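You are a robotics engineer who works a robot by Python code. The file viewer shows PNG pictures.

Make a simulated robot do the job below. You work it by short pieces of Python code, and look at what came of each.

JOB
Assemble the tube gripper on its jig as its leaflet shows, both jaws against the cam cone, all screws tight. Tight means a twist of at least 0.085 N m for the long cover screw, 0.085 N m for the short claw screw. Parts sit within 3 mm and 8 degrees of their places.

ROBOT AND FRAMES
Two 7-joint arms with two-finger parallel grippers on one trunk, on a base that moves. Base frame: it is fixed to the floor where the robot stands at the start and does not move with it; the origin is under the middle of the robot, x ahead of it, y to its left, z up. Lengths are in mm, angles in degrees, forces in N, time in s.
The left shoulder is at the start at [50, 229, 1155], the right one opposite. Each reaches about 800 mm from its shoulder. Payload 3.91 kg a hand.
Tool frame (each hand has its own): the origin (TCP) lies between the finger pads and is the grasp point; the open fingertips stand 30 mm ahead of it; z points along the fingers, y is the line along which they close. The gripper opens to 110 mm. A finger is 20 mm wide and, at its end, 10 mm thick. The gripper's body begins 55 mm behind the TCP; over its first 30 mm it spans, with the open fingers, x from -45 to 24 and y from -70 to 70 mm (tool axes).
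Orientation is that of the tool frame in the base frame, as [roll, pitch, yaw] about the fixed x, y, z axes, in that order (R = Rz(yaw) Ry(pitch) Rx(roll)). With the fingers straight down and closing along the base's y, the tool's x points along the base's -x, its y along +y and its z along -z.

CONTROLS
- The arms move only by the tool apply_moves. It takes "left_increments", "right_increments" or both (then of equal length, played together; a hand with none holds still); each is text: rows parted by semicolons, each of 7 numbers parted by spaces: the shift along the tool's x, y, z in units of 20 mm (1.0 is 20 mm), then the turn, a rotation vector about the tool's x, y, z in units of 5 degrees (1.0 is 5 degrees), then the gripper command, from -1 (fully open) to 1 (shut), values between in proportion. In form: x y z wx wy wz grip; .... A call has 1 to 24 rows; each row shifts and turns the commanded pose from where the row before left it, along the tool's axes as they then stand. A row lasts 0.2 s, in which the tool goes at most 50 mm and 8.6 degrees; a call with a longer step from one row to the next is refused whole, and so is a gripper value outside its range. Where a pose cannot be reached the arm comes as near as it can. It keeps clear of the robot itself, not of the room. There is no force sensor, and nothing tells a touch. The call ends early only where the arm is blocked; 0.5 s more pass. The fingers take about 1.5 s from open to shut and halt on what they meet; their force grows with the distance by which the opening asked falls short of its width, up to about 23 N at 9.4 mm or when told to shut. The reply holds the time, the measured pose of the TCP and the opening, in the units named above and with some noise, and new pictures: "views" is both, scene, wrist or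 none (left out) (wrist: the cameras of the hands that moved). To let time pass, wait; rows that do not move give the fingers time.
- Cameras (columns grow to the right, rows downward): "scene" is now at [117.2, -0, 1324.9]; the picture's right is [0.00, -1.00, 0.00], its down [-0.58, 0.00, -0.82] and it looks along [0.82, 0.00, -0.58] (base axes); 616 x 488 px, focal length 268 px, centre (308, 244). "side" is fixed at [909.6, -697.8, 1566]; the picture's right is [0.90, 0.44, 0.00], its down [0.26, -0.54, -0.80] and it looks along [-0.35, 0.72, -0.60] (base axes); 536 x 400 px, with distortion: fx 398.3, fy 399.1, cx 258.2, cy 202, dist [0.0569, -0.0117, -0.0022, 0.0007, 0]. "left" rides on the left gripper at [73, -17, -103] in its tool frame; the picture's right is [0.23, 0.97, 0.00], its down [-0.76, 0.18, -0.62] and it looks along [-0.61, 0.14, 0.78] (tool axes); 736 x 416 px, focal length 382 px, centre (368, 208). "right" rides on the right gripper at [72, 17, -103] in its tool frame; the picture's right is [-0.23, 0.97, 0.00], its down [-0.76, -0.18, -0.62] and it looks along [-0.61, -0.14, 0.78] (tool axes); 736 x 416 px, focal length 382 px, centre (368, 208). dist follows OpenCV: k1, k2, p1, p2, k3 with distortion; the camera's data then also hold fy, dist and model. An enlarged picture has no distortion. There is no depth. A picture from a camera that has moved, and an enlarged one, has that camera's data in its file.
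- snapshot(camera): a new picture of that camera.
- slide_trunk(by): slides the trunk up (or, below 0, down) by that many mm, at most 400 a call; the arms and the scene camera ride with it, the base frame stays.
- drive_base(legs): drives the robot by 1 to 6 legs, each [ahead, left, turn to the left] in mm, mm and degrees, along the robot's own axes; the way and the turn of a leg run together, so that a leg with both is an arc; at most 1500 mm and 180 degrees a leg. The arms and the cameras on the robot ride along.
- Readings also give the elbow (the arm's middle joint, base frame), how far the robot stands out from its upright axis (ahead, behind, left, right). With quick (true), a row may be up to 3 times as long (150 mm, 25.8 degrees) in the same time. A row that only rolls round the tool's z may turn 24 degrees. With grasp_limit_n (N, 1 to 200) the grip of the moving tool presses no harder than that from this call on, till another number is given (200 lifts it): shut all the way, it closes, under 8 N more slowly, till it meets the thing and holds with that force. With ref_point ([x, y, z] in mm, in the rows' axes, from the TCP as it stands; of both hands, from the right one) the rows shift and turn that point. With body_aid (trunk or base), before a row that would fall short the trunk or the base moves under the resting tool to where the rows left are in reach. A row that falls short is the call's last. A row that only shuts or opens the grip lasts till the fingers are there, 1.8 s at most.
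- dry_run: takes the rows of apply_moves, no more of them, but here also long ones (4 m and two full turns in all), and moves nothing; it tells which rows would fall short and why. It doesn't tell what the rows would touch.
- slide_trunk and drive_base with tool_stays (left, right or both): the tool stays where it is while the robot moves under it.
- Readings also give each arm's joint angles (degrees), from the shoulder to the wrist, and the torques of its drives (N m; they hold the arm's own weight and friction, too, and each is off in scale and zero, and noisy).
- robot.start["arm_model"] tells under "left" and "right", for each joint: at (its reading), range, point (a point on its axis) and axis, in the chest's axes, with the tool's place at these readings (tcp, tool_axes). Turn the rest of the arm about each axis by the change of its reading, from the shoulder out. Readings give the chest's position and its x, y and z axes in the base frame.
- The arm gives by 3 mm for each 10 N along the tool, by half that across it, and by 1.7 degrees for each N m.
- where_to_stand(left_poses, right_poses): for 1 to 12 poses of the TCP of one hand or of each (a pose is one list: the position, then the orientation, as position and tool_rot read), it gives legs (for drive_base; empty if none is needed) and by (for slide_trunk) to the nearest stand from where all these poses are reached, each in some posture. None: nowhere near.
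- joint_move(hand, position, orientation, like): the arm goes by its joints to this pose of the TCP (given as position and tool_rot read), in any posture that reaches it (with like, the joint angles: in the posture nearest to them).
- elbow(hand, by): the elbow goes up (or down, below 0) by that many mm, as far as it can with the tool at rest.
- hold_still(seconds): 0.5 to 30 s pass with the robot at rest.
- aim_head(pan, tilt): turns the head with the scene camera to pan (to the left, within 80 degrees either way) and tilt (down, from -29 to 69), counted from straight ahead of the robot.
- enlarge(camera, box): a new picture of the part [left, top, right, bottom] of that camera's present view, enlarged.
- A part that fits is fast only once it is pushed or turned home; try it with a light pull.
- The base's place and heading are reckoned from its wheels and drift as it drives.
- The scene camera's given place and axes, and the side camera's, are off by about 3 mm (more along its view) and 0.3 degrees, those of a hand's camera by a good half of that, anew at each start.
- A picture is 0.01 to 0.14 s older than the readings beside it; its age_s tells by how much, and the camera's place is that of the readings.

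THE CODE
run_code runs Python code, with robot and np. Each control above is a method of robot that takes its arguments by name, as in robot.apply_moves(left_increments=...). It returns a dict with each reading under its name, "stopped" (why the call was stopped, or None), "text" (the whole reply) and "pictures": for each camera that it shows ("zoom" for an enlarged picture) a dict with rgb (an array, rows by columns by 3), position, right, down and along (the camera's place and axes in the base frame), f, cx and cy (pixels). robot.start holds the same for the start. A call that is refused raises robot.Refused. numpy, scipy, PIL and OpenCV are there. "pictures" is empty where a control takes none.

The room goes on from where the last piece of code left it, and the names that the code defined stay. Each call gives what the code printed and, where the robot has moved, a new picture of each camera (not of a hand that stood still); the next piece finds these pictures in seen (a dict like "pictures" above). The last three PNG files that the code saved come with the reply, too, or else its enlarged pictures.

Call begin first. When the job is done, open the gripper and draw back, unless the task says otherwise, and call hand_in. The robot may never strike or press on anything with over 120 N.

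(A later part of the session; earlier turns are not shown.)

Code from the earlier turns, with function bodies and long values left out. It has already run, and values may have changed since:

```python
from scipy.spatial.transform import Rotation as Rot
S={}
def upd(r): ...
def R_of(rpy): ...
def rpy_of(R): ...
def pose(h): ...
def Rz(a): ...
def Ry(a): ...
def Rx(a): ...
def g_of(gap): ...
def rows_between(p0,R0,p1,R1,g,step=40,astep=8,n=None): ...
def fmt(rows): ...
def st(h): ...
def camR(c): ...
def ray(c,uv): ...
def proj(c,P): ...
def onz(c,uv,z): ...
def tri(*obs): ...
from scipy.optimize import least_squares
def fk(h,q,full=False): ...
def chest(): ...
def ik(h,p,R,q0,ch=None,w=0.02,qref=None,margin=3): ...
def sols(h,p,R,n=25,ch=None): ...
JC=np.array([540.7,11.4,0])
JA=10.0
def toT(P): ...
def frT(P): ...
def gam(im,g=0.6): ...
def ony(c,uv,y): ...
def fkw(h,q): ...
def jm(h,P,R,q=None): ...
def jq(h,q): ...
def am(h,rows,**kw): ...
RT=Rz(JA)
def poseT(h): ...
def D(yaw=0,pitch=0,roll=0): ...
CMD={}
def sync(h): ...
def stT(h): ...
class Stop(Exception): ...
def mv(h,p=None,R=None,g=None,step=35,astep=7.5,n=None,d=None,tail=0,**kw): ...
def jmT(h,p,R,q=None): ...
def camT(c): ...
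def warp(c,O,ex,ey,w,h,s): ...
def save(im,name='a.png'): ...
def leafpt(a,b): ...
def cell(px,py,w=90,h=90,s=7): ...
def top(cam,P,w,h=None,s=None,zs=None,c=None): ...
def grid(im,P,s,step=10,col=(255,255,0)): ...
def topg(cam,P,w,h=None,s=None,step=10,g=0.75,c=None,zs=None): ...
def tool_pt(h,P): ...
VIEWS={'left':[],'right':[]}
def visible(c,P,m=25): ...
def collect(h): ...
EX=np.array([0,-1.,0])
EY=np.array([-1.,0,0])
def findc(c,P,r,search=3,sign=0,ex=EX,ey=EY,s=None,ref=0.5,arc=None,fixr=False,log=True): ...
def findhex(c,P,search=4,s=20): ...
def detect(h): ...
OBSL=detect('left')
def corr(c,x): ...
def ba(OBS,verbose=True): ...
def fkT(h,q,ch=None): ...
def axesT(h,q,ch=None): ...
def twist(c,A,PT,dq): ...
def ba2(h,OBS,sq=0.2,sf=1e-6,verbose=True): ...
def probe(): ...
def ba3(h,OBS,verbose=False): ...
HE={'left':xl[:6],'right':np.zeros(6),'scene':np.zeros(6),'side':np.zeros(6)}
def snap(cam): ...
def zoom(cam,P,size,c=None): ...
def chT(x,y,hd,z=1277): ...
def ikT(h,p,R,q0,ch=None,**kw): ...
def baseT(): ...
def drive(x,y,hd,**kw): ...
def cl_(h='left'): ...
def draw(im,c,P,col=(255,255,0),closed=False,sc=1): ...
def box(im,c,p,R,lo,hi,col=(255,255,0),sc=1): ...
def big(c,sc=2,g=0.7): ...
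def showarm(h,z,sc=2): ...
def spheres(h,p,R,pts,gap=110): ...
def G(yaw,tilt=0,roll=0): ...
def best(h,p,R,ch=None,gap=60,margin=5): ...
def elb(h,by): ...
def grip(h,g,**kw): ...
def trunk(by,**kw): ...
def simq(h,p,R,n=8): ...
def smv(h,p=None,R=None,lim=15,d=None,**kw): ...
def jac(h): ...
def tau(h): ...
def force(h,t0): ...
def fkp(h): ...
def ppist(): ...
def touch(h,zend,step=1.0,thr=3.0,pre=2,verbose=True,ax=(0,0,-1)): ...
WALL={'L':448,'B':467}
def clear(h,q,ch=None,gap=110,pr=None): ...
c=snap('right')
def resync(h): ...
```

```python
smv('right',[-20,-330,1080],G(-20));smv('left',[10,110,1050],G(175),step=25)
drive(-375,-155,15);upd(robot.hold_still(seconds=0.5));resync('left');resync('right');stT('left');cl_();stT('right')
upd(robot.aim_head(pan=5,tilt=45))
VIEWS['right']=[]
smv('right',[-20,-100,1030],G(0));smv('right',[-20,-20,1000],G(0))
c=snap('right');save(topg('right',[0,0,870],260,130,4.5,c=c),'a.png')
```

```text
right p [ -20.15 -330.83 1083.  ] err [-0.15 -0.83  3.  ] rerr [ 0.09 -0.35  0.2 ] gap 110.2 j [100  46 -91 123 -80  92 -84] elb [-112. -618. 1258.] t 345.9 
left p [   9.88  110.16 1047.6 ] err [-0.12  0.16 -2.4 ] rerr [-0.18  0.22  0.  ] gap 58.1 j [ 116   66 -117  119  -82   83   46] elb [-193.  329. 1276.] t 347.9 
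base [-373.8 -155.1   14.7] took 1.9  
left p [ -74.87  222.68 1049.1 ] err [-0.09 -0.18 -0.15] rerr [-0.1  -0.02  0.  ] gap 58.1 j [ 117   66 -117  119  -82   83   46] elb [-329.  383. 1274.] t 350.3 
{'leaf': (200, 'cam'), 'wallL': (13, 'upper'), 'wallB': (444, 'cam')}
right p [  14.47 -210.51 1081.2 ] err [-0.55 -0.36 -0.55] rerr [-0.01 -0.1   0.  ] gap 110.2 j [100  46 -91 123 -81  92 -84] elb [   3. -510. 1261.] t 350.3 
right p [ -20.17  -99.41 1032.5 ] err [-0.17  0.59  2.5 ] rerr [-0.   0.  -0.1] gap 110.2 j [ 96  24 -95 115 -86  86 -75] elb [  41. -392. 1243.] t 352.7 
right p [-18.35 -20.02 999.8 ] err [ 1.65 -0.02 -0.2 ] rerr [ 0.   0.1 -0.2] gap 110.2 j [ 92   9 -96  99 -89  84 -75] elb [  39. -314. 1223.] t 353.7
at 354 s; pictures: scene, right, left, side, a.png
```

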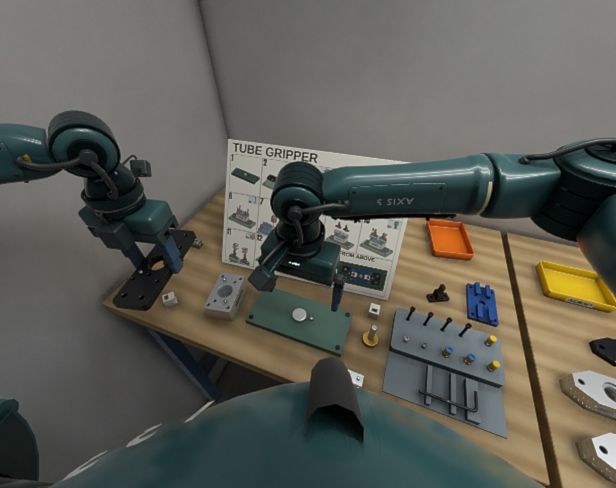

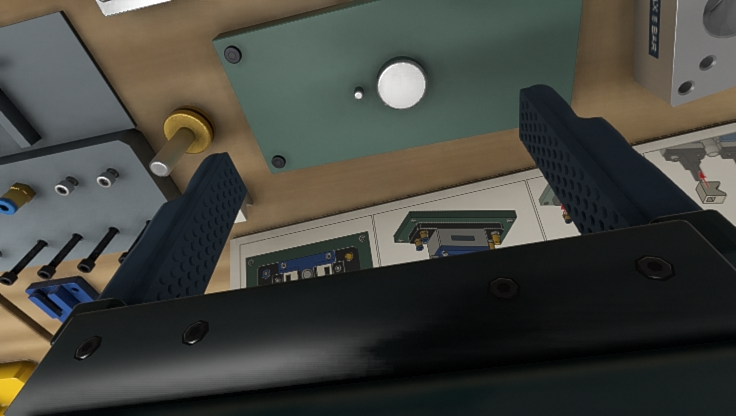

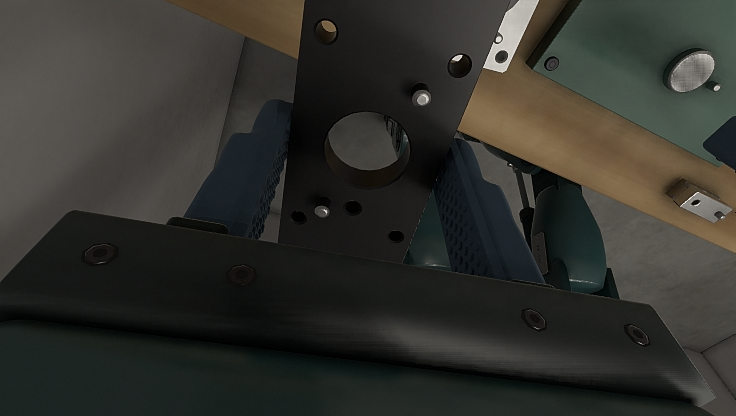

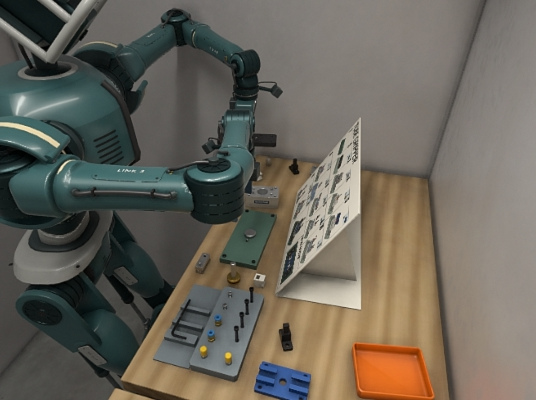

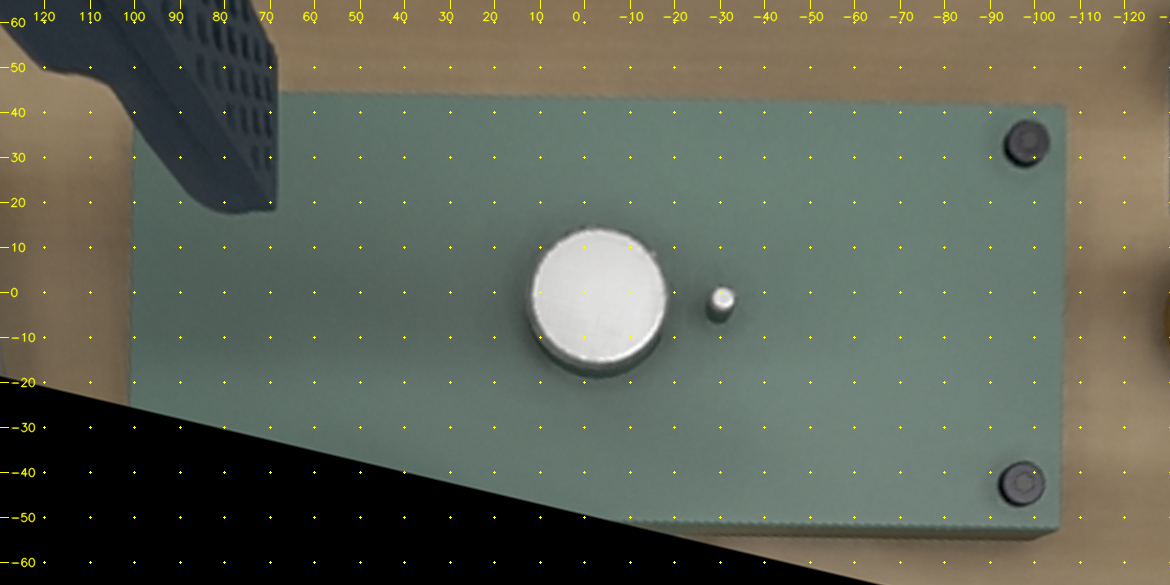

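```python
smv('left',[-20,200,1050],lim=5);elb('left',70)
FE={'boss':([-3,-3,874],45),'s1':([36,92,870],25),'s2':([-40,93,870],25),'s3':([33,-98,870],25),'s4':([-42.5,-97,870],25)}
for p,R in [([-20,-20,1000],G(0)),([-10,-10,950],G(40,-10)),([-10,-30,955],G(0,12)),([0,10,970],G(-50)),([0,10,960],G(-90,10)),([0,0,950],G(-90,-12)),([10,10,980],G(-135)),([10,0,970],G(-180,0)),([0,-10,950],G(-180,10,10)),([0,-20,970],G(-225))]:
    try: smv('right',p,R);collect('right')
    except Stop: pass
OBSR=detect('right')
P0={'boss':[-3,-3,874],'pin':[-3,-30,874],'s1':[36,92,870],'s2':[-40,93,870],'s3':[33,-98,870],'s4':[-42.5,-97,870]}
xr=ba3('right',OBSR)
```

```text
left p [ -20.47  199.49 1048.4 ] err [-0.47 -0.51 -1.6 ] rerr [-0.02  0.1   0.  ] gap 58.1 j [ 113   55 -115  109  -79   81   47] elb [-272.  358. 1284.] t 354.5 
    {'leaf': (152, 'cam'), 'wallL': (33, 'upper'), 'wallB': (389, 'cam')}
elbow {} None
left p [ -19.47  198.8  1049.8 ] err [ 0.53 -1.2  -0.2 ] rerr [ 0.02 -0.1   0.  ] gap 58.1 j [ 131   46 -139  109  -68   66   42] elb [-266.  333. 1356.] t 355.5 
{'leaf': (152, 'cam'), 'wallL': (62, 'upper'), 'wallB': (389, 'cam')}
right p [ -18.53  -19.88 1000.2 ] err [1.47 0.12 0.2 ] rerr [ 0.1  0.1 -0.1] gap 110.2 j [ 91   9 -97  99 -90  83 -75] elb [  38. -314. 1225.] t 355.8 
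right p [ -18.47  -20.1  1000.1 ] err [ 1.53 -0.1   0.1 ] rerr [ 0.1  0.1 -0.1] gap 110.2 j [ 91   9 -97  99 -90  83 -75] elb [  38. -314. 1225.] t 356.3 
['boss', 's1', 's3', 's4']
right p [ -9.39 -10.63 950.7 ] err [ 0.61 -0.63  0.7 ] rerr [-0.15 -0.13 -0.17] gap 110.2 j [  85    4  -99   85  -86   86 -124] elb [  31. -284. 1186.] t 358.1 
right p [ -9.45 -10.42 950.5 ] err [ 0.55 -0.42  0.5 ] rerr [-0.22 -0.05 -0.17] gap 110.2 j [  85    4  -99   85  -86   86 -124] elb [  32. -285. 1190.] t 358.6 
['boss', 's2', 's3']
right p [-10.38 -30.66 954.9 ] err [-0.38 -0.66 -0.1 ] rerr [-0.1   0.   -0.32] gap 110.2 j [  89    8 -103  104 -106   82  -66] elb [  39. -309. 1206.] t 360.4 
right p [-10.36 -30.56 954.9 ] err [-0.36 -0.56 -0.1 ] rerr [-0.1   0.1  -0.22] gap 110.2 j [  89    8 -103  104 -106   82  -67] elb [  39. -309. 1206.] t 360.9 
['boss', 's1', 's3', 's4']
right p [  1.06   9.46 970.  ] err [ 1.06 -0.54  0.  ] rerr [-0.13  0.15 -0.3 ] gap 110.2 j [ 84   4 -94  89 -95  85 -30] elb [  29. -287. 1188.] t 362.8 
right p [  1.11   9.15 969.8 ] err [ 1.11 -0.85 -0.2 ] rerr [-0.14  0.01 -0.3 ] gap 110.2 j [ 84   4 -94  89 -95  85 -30] elb [  29. -287. 1188.] t 363.3 
['boss', 's4']
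right p [ -0.78   9.99 958.9 ] err [-0.78 -0.01 -1.1 ] rerr [-0.2  -0.1  -0.38] gap 110.2 j [ 84  -2 -96  80 -93  93   8] elb [  17. -253. 1186.] t 364.8 
right p [ -0.7    9.87 959.  ] err [-0.7  -0.13 -1.  ] rerr [-0.2  -0.1  -0.28] gap 110.2 j [ 84  -2 -96  80 -93  93   8] elb [  17. -253. 1186.] t 365.3 
['boss', 's3', 's4']
right p [  0.31   0.05 949.9 ] err [ 0.31  0.05 -0.1 ] rerr [-0.1   0.1  -0.08] gap 110.2 j [  80   13  -94   98 -103   74   11] elb [  36. -335. 1162.] t 366.4 
right p [  0.41   0.03 949.8 ] err [ 0.41  0.03 -0.2 ] rerr [-0.2   0.1  -0.18] gap 110.2 j [  80   13  -94   98 -103   74   11] elb [  36. -335. 1162.] t 366.9 
['boss']
right p [ 11.06  10.34 980.  ] err [1.06 0.34 0.  ] rerr [-0.   -0.14 -0.  ] gap 110.2 j [ 83   4 -90  88 -97  89  53] elb [  31. -293. 1180.] t 368.7 
right p [ 10.19   8.26 979.  ] err [ 0.19 -1.74 -1.  ] rerr [ 0.   -0.14  0.1 ] gap 110.2 j [ 83   5 -91  88 -98  89  53] elb [  32. -291. 1180.] t 369.2 
['boss', 's2', 's3']
right p [  9.82   0.4  970.2 ] err [-0.18  0.4   0.2 ] rerr [-0.1  0.  -0.2] gap 110.2 j [  80    6  -89   89 -100   90   98] elb [  34. -302. 1169.] t 370.9 
right p [ 10.11   0.35 970.4 ] err [0.11 0.35 0.4 ] rerr [-0.2  0.  -0.1] gap 110.2 j [  80    6  -89   89 -100   90   98] elb [  34. -302. 1169.] t 371.4 
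['boss', 's1', 's2', 's4']
right p [ -0.02 -11.06 948.8 ] err [-0.02 -1.06 -1.2 ] rerr [-0.1   0.2   0.12] gap 110.2 j [ 78   2 -90  79 -91  97  91] elb [  25. -276. 1153.] t 372.3 
right p [  0.04 -11.28 950.5 ] err [ 0.04 -1.28  0.5 ] rerr [0.1  0.2  0.08] gap 110.2 j [ 78   2 -90  79 -91  97  91] elb [  25. -279. 1155.] t 372.8 
['boss', 's1', 's2', 's4']
right p [  1.36 -21.06 970.3 ] err [ 1.36 -1.06  0.3 ] rerr [-0.21 -0.21 -0.  ] gap 110.2 j [  79   10  -89   96 -101   91  145] elb [  34. -317. 1162.] t 374.6 
right p [  1.22 -20.73 970.1 ] err [ 1.22 -0.73  0.1 ] rerr [-0.28 -0.14  0.1 ] gap 110.2 j [  79   10  -89   96 -101   91  145] elb [  34. -317. 1162.] t 375.1 
['boss', 's1']
0  boss [-1.57 -3.08] 14.04 0.77 pin [ -2.03 -30.31] 1.80 0.67 s1 [36.7 93.6] 0.09 s3 [ 34.7 -99. ] 0.65 s4 [-41.55 -97.9 ] 0.67
1  boss [-2.46 -3.02] 14.32 0.33 pin [ -2.56 -29.82] 1.80 0.62 s2 [-43.15  91.9 ] 0.16 s3 [ 34.5  -99.15] 0.77
2  boss [-2.21 -3.12] 14.22 0.60 pin [ -2.71 -30.07] 2.04 0.50 s1 [37.  91.6] 0.28 s3 [ 33.75 -98.1 ] 0.26 s4 [-41.9 -97. ] 0.57
3  boss [ 0.31 -3.1 ] 14.23 0.40 pin [ -0.01 -29.93] 2.01 0.37 s4 [-45.35 -98.7 ] 0.24
4  boss [-0.49 -4.92] 14.18 0.89 pin [ -0.17 -30.59] 1.73 0.42 s3 [  36.5 -100.9] 0.57 s4 [-40.2  -99.65] 0.57
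5  boss [-0.32 -3.71] 14.13 0.82 pin [ -0.73 -30.79] 3.15 0.23
6  boss [ 1.01 -4.15] 14.01 0.84 pin [  0.62 -31.25] 1.85 0.83 s2 [-40.65  94.85] 0.19 s3 [  37.  -101.2] 0.17
7  boss [ 0.64 -6.98] 14.38 0.62 pin [  0.1  -33.92] 1.86 0.76 s1 [34.9  91.25] 0.19 s2 [-36.    89.75] 0.22 s4 [-40.3 -98.2] 0.19
8  boss [-0.23 -6.34] 14.23 0.36 pin [ -0.82 -33.27] 1.98 0.69 s1 [39.85 88.75] 0.36 s2 [-36.35  89.9 ] 0.33 s4 [ -39.95 -100.8 ] 0.68
9  boss [-2.93 -5.39] 14.29 0.46 pin [ -3.44 -30.76] 1.79 0.22 s1 [36.4  92.45] 0.18
Traceback (most recent call last):
  File "code74", line 8, in <module>
    xr=ba3('right',OBSR)
  File "code27", line 11, in ba3
    r=s.fun[:2*len(OBS)].reshape(-1,2)*0.1;sig=np.sqrt(np.diag(np.linalg.inv(s.jac.T@s.jac)))
                                                               ~~~~~~~~~~~~~^^^^^^^^^^^^^^^
numpy.linalg.LinAlgError: Singular matrix
at 375 s; pictures: scene, right, left, side, 708_zoom.png, 712_zoom.png, 713_zoom.png
```

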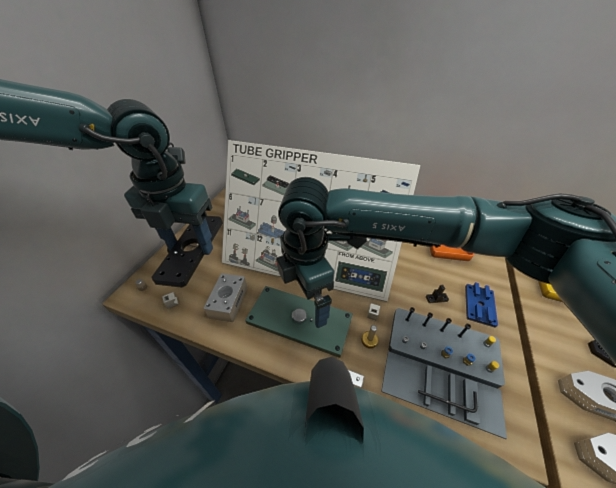

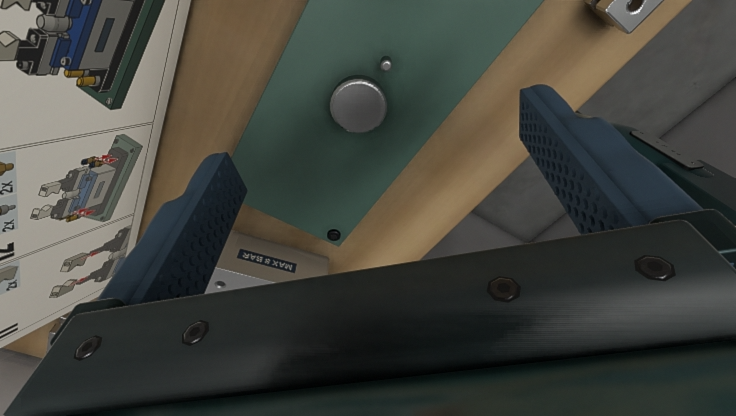

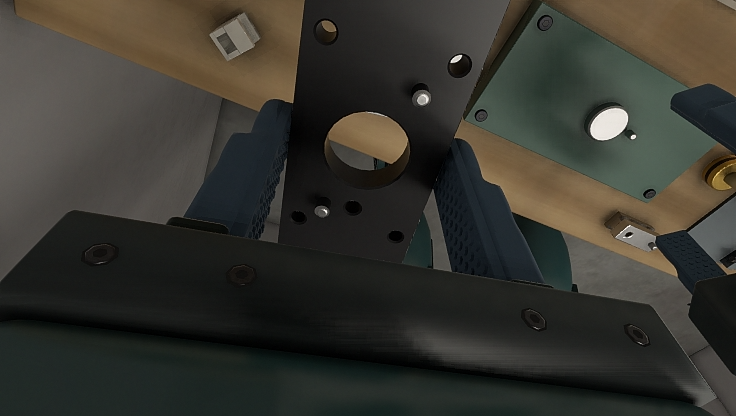

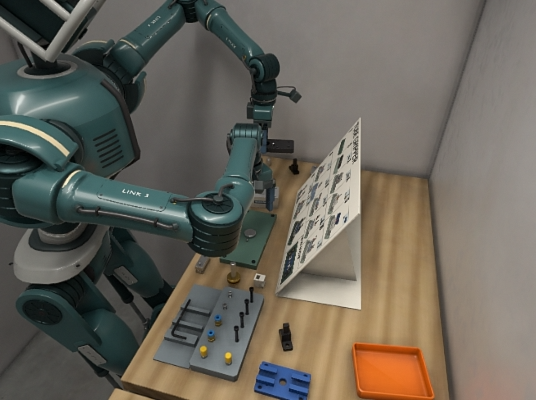

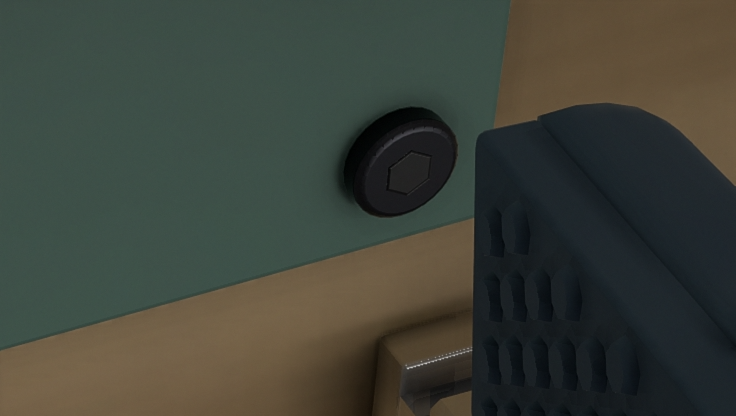

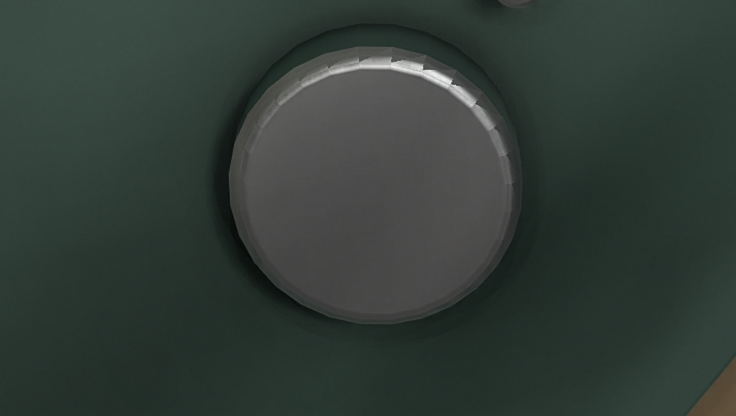

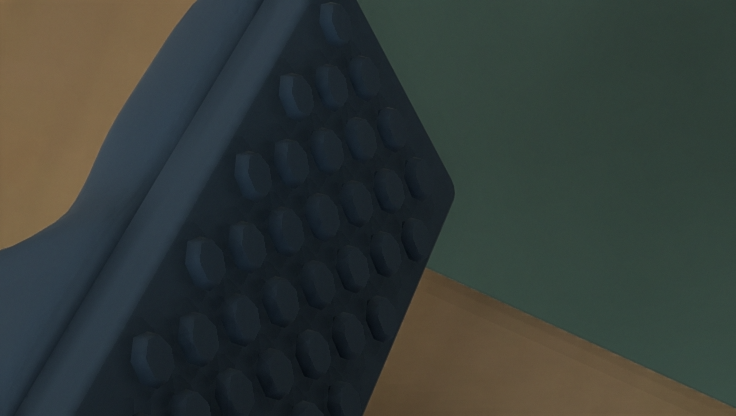

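```python
JM={'boss':[0,0,0],'pin':[0,-26.95,0],'s1':[37.75,94.35,-4.3],'s2':[-37.75,94.35,-4.3],'s3':[37.75,-94.35,-4.3],'s4':[-37.75,-94.35,-4.3]}
def ba4(h,OBS,zs=1.0):
    nv=len(VIEWS[h]);n1=10
    def res(x):
        out=[]
        for i,k,z,uv in OBS:
            P=Rz(x[9])@np.array(JM[k])+x[6:9];zz=corr(z,x[:6]);zz['position']=zz['position']+x[n1+3*i:n1+3*i+3]
            dist=(P-zz['position'])@zz['along'];out+=list((proj(zz,P)-uv)*dist/z['f']/0.1)
        return np.r_[out,x[:3]/1.7,x[3:6]/0.17,(x[8]-874)/zs,x[n1:]/0.7]
    s=least_squares(res,np.r_[np.zeros(6),-3,-3,874,0,np.zeros(3*nv)],loss='soft_l1',f_scale=2)
    r=s.fun[:2*len(OBS)].reshape(-1,2)*0.1;sig=np.sqrt(np.diag(np.linalg.inv(s.jac.T@s.jac)))
    print(h,'he',s.x[:6],'+-',sig[:6],'rms',np.sqrt((r**2).mean()),'view off rms',s.x[n1:].std(),'jig',s.x[6:10],sig[6:10])
    return s.x
xr=ba4('right',OBSR);xl=ba4('left',OBSL)
MOUNT={}
for h,x in (('left',xl),('right',xr)):
    Rm=Rot.from_matrix([v['pose'][1].T@camR(v['c']) for v in VIEWS[h]]).mean().as_matrix()
    pm=np.mean([(v['c']['position']-v['pose'][0])@v['pose'][1] for v in VIEWS[h]],0)
    print(h,pm,Rm@x[:3]);MOUNT[h]=(pm,Rm)
```

```text
right he [-0.96  0.21  2.26 -0.13 -0.04 -0.04] +- [0.48 0.68 0.71 0.1  0.13 0.13] rms 0.0467845339858168 view off rms 0.5761899420203014 jig [ -1.06  -4.5  874.79  -0.95] [0.28 0.29 0.87 0.17]
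left he [ 0.8   0.85 -0.12 -0.06 -0.07 -0.13] +- [0.4  0.57 0.65 0.07 0.11 0.12] rms 0.05606146414022237 view off rms 0.4958005714786369 jig [ -2.73  -1.31 874.29  -0.35] [0.23 0.24 0.78 0.15]
left [  72.7   -17.02 -104.02] [-0.39  0.91 -0.62]
right [  72.76   17.08 -103.68] [-1.32 -1.29  1.64]
at 375 s; pictures: none, as the robot has not moved
```

```python
HE['left']=xl[:6];HE['right']=xr[:6]
MOUNT['left']=(np.array([72.75,-17.1,-103.7]),MOUNT['left'][1]);MOUNT['right']=(np.array([72.7,17.1,-103.6]),MOUNT['right'][1])
def intool(h,c):
    "the picture's camera in the tool frame"
    c=dict(c);c['position']=MOUNT[h][0].copy();c['right'],c['down'],c['along']=MOUNT[h][1].T
    return corr(c,HE[h])
def zt(h,P,size):
    "enlarged picture about tool point P, camera in tool frame; also keeps the T camera under 'T'"
    c=intool(h,{'f':381.7,'cx':368.,'cy':208.})
    z=zoom(h,P,size,c);o=intool(h,z);o['T']=z;return o
smv('right',[-20,-230,1040],G(-120))
ims=[]
for gap in (110,30):
  grip('right',g_of(gap));gap=S['right_finger_gap'];row=[]
  for sg in (-1,1):
    z=zt('right',[0,sg*(gap/2+3),22],42);im=big(z,1,0.55)
    lo,hi=sorted([sg*gap/2,sg*(gap/2+10)]);box(im,z,np.zeros(3),np.eye(3),[-10,lo,5],[10,hi,30]);row.append(im)
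  ims.append(np.hstack(row))
save(np.vstack(ims))
```

```text
right p [ -21.02 -230.96 1041.7 ] err [-1.02 -0.96  1.7 ] rerr [ 0.09 -0.05  0.1 ] gap 110.2 j [ 88  51 -85 133 -89  93  37] elb [  -5. -530. 1213.] t 378.4 
gap 110.2 
gap 29.8
at 381 s; pictures: scene, right, side, a.png
```

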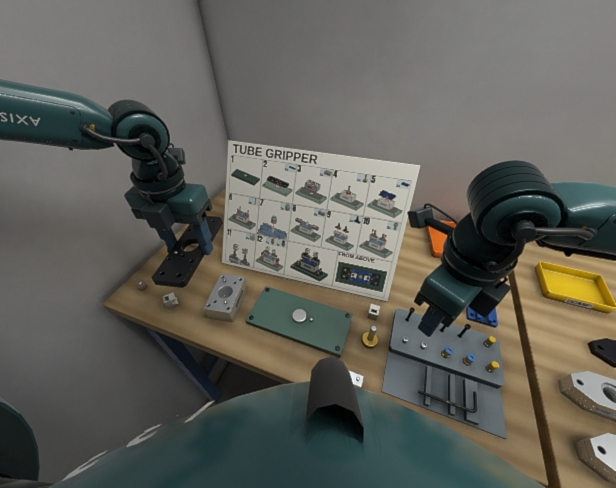

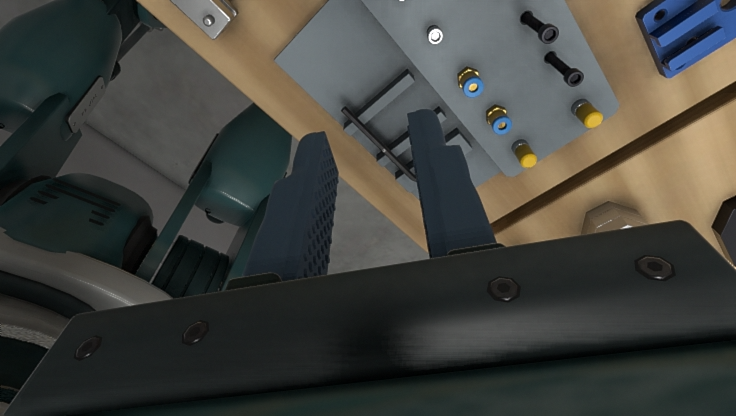

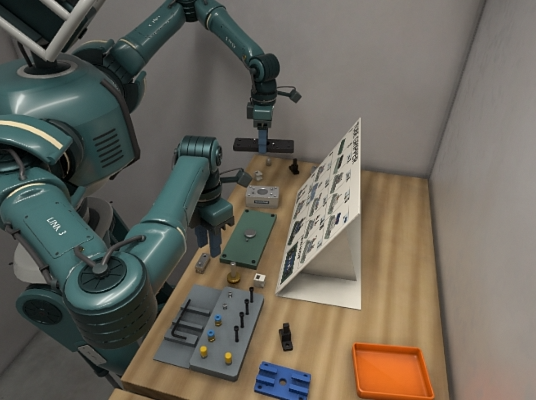

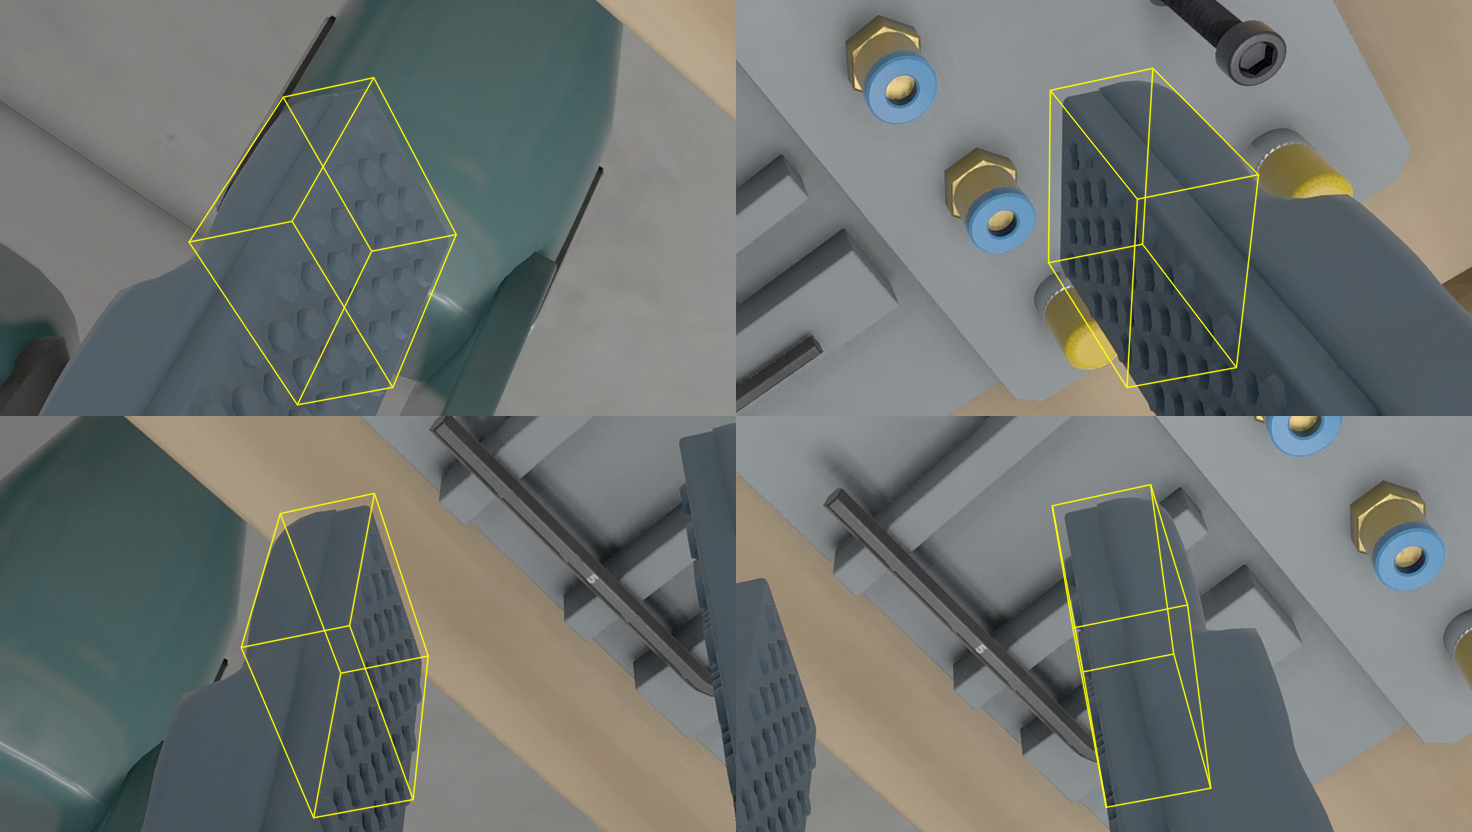

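```python
def reframe(dx,dy,da):
    global JC,JA,RT
    old={h:(frT(CMD[h][0]),RT@CMD[h][1]) for h in CMD}
    JC=frT([dx,dy,0]);JA=JA+da;RT=Rz(JA)
    for h in CMD: CMD[h]=(toT(old[h][0]),RT.T@old[h][1])
reframe(xr[6],xr[7],xr[9]);WALL.update(L=437,B=467);LOFF=np.zeros(3);cl_()
def fitpose(cams,circles,p,R,free=(1,1,1,1,1,1),search=2.5,iters=3,qmin=0.45,verbose=True,prior=None):
    "circles: (centre in part frame, radius, sign); cams: list of pictures, or a function of the world point giving one"
    p=np.array(p,float);free=np.array(free,bool);store={}
    for it in range(iters):
        obs=[];txt=''
        for j,(C,r,sg) in enumerate(circles):
            P=R@np.array(C,float)+p
            if callable(cams):
                if j not in store: store[j]=cams(P,r)
                cs=[store[j]]
            else: cs=cams
            for c in cs:
                if not visible(c,P,5): continue
                Cf,rf,q=findc(c,P,r,search if it==0 else 0.8,sg,ex=R@EX,ey=R@EY,ref=0.35)
                txt+=' [%d r%.2f q%.2f]'%(j,rf,q)
                if q>qmin: obs.append((c,np.array(C,float),proj(c,Cf)))
        def mk(x):
            y=np.zeros(6);y[free]=x;return p+y[:3],Rot.from_rotvec(np.radians(y[3:])).as_matrix()@R
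        def res(x):
            pp,RR=mk(x);out=[]
            for c,C,uv in obs:
                P=RR@C+pp;out+=list((proj(c,P)-uv)*((P-c['position'])@c['along'])/c['f'])
            return np.r_[out,x*0.002]
        s=least_squares(res,np.zeros(free.sum()),loss='soft_l1',f_scale=0.1);p,R=mk(s.x)
    if verbose: print('fit',p,rpy_of(R),'n',len(obs),'res',np.round(s.fun[:2*len(obs)],2),txt)
    return p,R
def showc(c,circles,p,R,sc=1,g=0.55,im=None):
    im=big(c,sc,g) if im is None else im;th=np.linspace(0,2*np.pi,40)
    for C,r,sg in circles: draw(im,c,(np.array(C)+r*np.c_[np.cos(th),np.sin(th),0*th])@R.T+p,sc=sc)
    return im
PLATE=[((0,0,0),16.2,0),((21.5,38,0),3.7,-1),((-21.5,38,0),3.7,-1),((21.5,-38,0),3.7,-1),((-21.5,-38,0),3.7,-1),((0,-27,0),3.8,-1)]
Rp=G(270).T@np.eye(3);pp=np.array([0,0,18.])
z=zt('left',[0,0,18],95);ZP=z
pp,Rp=fitpose([z],PLATE,pp,Rp,search=3)
save(showc(z,PLATE,pp,Rp,1.7));print('tool R for level plate',rpy_of(Rp.T),rpy_of(G(270)))
```

```text
{'leaf': (156, 'cam'), 'wallL': (50, 'upper'), 'wallB': (391, 'cam')}
fit [ 1.3  -0.11 19.53] [179.76   1.88  89.83] n 5 res [-0.14 -0.08  0.03  0.03 -0.02  0.    0.02  0.03  0.06 -0.  ]  [0 r16.39 q0.48] [1 r3.81 q1.00] [3 r3.73 q0.73] [4 r3.73 q0.63] [5 r3.91 q0.73]
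tool R for level plate [-178.12   -0.23   89.83] [180.   0.  90.]
at 381 s; pictures: a.png
```

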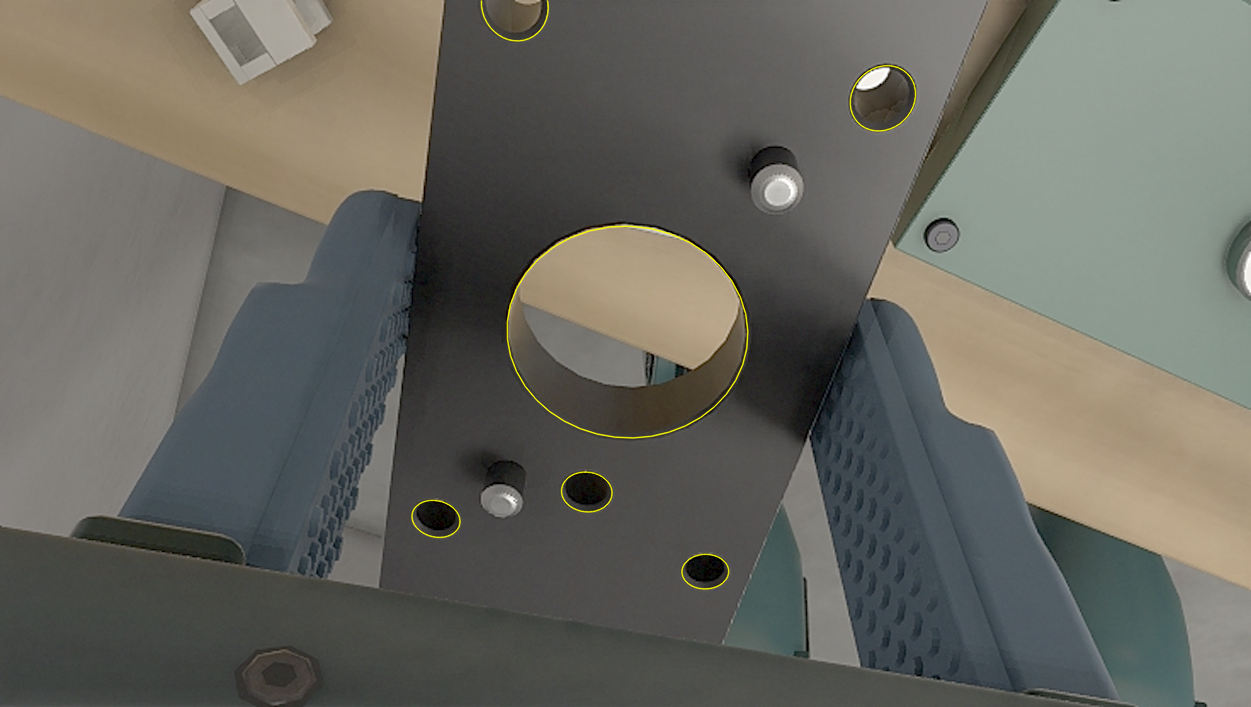

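```python
OTHER={'left':'right','right':'left'}
_clear0=clear
def clear(h,q,ch=None,gap=110,pr=None):
    res=_clear0(h,q,ch,gap);o=OTHER[h]
    a=spheres(h,*fkT(h,q,ch),gap);b=spheres(o,*fkT(o,S[o+'_joint angles'],ch),S[o+'_finger_gap'])
    A=np.array([s[1] for s in a]);B=np.array([s[1] for s in b])
    d=np.linalg.norm(A[:,None]-B[None],axis=2)-np.array([s[2] for s in a])[:,None]-np.array([s[2] for s in b])[None]
    i,j=np.unravel_index(d.argmin(),d.shape);res['other']=(round(float(d[i,j])),a[i][0]+'/'+b[j][0]);return res
def toolfor(pp,Rp,P,Rw=np.eye(3)):
    "tool pose that puts the part (pose pp,Rp in the tool) at P,Rw"
    R=Rw@Rp.T;return np.array(P,float)-R@pp,R
grip('right',-1)
p,R=toolfor(pp,Rp,[0,0,892]);print(p)
smv('left',[-10,80,1020],G(225),step=25);smv('left',p+[0,0,60],R,step=20);smv('left',p,R,step=12)
smv('right',[-80,-190,1010],G(-20));smv('right',[-70,-150,960],G(15));cl_('right')
save(topg('left',[0,0,874],50,50,14,step=5),'a.png')
save(big(zoom('right',[0,-60,880],120),1.7),'b.png')
```

```text
gap 109.8 
[  0.75  -1.38 911.51]
left p [  -9.06   80.65 1020.  ] err [0.94 0.65 0.  ] rerr [-0.21  0.35  0.15] gap 58.1 j [ 116   32 -124  112  -75   66   99] elb [-188.  293. 1328.] t 384.7 
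left p [  0.21  -1.63 973.5 ] err [-0.54 -0.25  1.99] rerr [-0.13 -0.18 -0.08] gap 58.1 j [ 112   15 -126  105  -73   58  152] elb [-125.  217. 1320.] t 386.3 
left p [  0.81  -2.95 912.1 ] err [ 0.06 -1.57  0.59] rerr [-0.14 -0.28 -0.38] gap 58.1 j [ 105   12 -130  102  -79   52  154] elb [-111.  209. 1287.] t 387.7 
right p [ -78.9  -189.93 1011.1 ] err [1.1  0.07 1.1 ] rerr [-0.32  0.01  0.15] gap 109.8 j [ 84  39 -90 139 -96  91 -45] elb [  31. -469. 1199.] t 390.9 
right p [ -69.65 -150.9   961.  ] err [ 0.35 -0.9   1.  ] rerr [-0.29 -0.08  0.05] gap 109.8 j [  80   31  -96  130 -104   87  -80] elb [  40. -429. 1174.] t 392.4 
{'leaf': (182, 'fing'), 'wallL': (517, 'fing'), 'wallB': (374, 'upper'), 'other': (57, 'fing/back')}
at 392 s; pictures: scene, right, left, side, a.png, b.png
```

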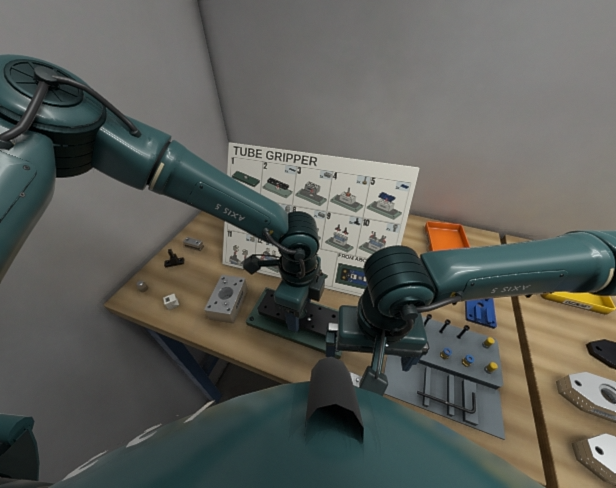

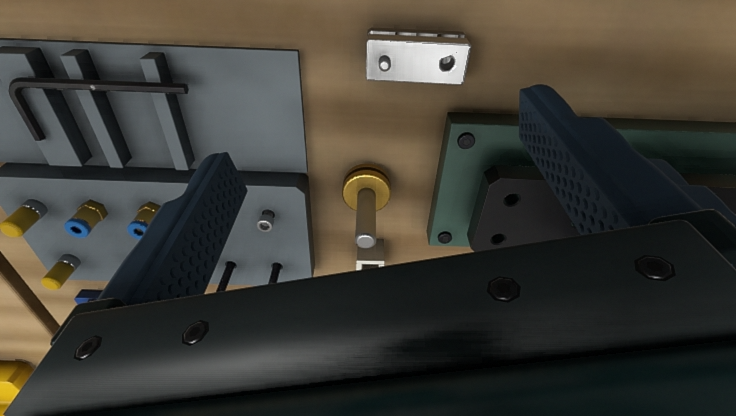

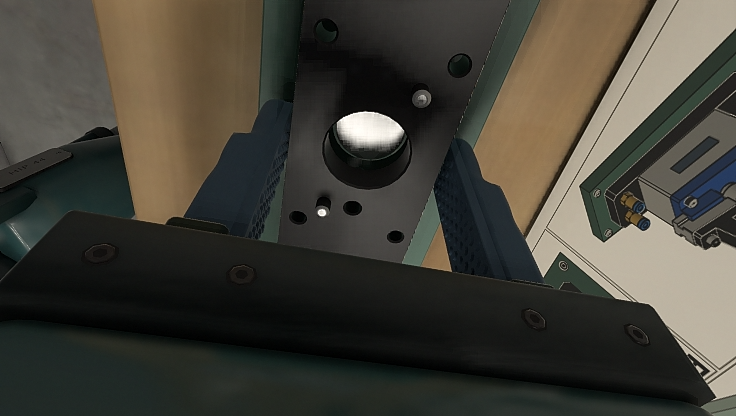

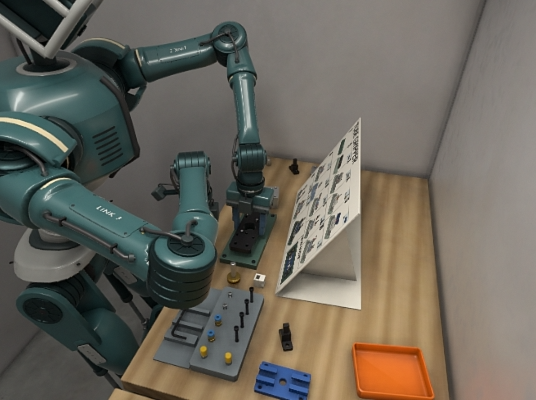

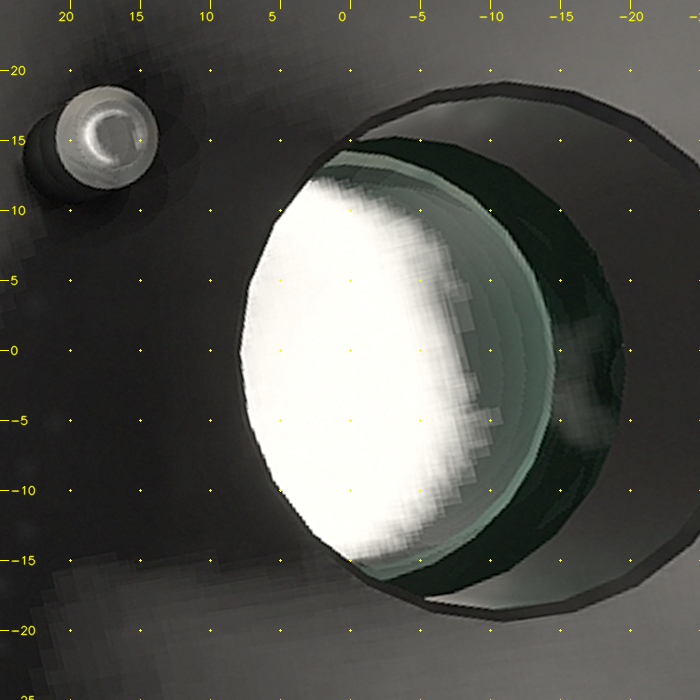

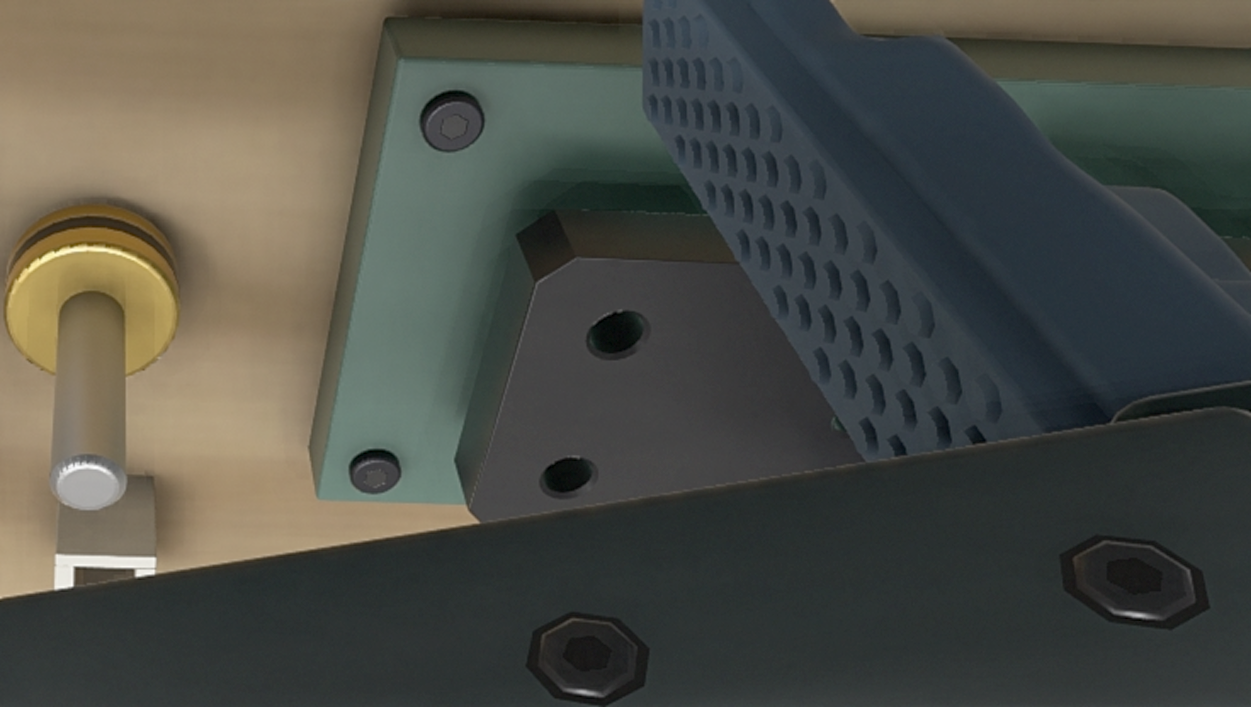

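```python
def camtool2T(h,c):
    "tool pose implied by a (corrected) T camera"
    o=intool(h,c);R=camR(c)@camR(o).T;return c['position']-R@o['position'],R
def locate(obs,prior=0.8):
    "obs: (camera,uv,P known) of one camera; returns shift to add to its position"
    def res(x):
        out=[]
        for c,uv,P in obs:
            cc=dict(c);cc['position']=c['position']+x;out+=list((proj(cc,P)-uv)*((P-cc['position'])@cc['along'])/c['f']/0.08)
        return np.r_[out,x/prior]
    s=least_squares(res,np.zeros(3),loss='soft_l1',f_scale=2);return s.x,s.fun[:-3]*0.08
def shifted(c,x): c=dict(c);c['position']=c['position']+x;return c
JZ=874.5
def jigobs(h,names,c=None):
    c=c or snap(h);obs=[]
    for k in names:
        P=np.array(JM[k])+[0,0,JZ];z=zoom(h,P,25,c);C,q=findhex(z,P,3)
        if q>0.33: obs.append((z,proj(z,C),P))
        else: print('miss',k,q)
    return obs
def plate_now():
    z=zoom('left',[0,-3,880],50);pt,Rt=camtool2T('left',z);Pl=pt+Rt@pp
    C,r,q=findc(z,[0,0,JZ-1.0],15.4,2.5,+1,arc=(-85,85));print('left: plate',Pl,rpy_of(Rt@Rp),'boss',C,r,q,'offset',(Pl-C)[:2])
    c=snap('right');x,res=locate(jigobs('right',['s3','s4'],c));print('right cam shift',x,res)
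    for s in (-15,15):
        P=np.array([s,-70,Pl[2]]);z=shifted(zoom('right',P,25,c),x);print('  port',findc(z,P,4.5,2.5,0))
plate_now()
```

```text
left: plate [ -1.75  -0.56 892.36] [-0.1  -0.19 -0.24] boss [ -1.23   0.63 873.5 ] 15.528068166087564 0.9555555555555556 offset [-0.52 -1.18]
miss s3 0.3046422302722931
right cam shift [-1.04  0.41 -0.36] [ 0.   -0.01]
  port (array([-14.36, -68.7 , 892.36]), np.float64(4.46301739696685), 0.4111111111111111)
  port (array([ 16.39, -68.24, 892.36]), np.float64(4.885988204439283), 0.5888888888888889)
at 392 s; pictures: 742_zoom.png, 743_zoom.png, 744_zoom.png
```

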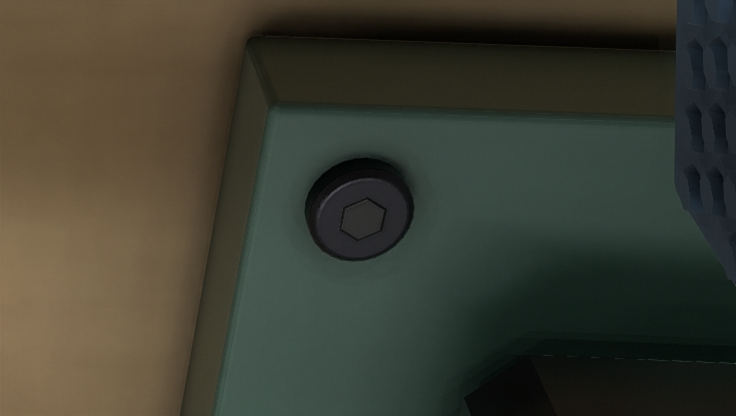

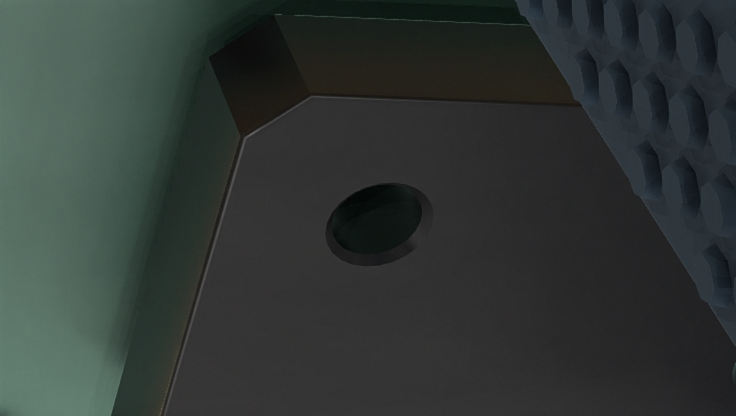

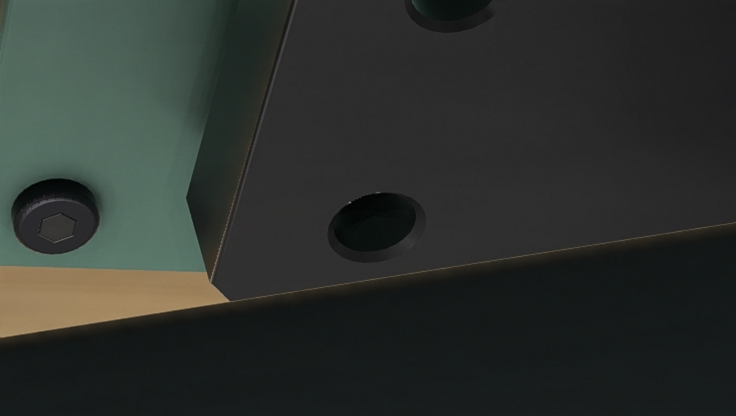

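```python
mv('left',CMD['left'][0]+[0.5,-0.2,0],Rz(0.25)@CMD['left'][1])
z0=CMD['left'][0][2]
touch('left',18,thr=4);print('travel',z0-CMD['left'][0][2]);stT('left')
save(topg('left',[0,0,874],50,50,14,step=5),'a.png')
save(big(zoom('right',[0,-60,880],120),1.7),'b.png')
```

```text
touch True cmd [  1.25  -1.58 896.51] fk [ -0.77  -1.73 899.24] F [3.4 2.9 2.9 3.  1.7 3.2 3.5 3.2 1.7 4.2 3.5 3.  4.2 6.2 9.5]
travel 15.0
left p [ -0.18  -2.18 898.5 ] err [-1.43 -0.6   1.99] rerr [-0.13 -0.18 -0.13] gap 58.1 j [ 102   11 -131  100  -81   51  155] elb [-105.  202. 1278.] t 400.1
at 400 s; pictures: scene, left, side, a.png, b.png
```

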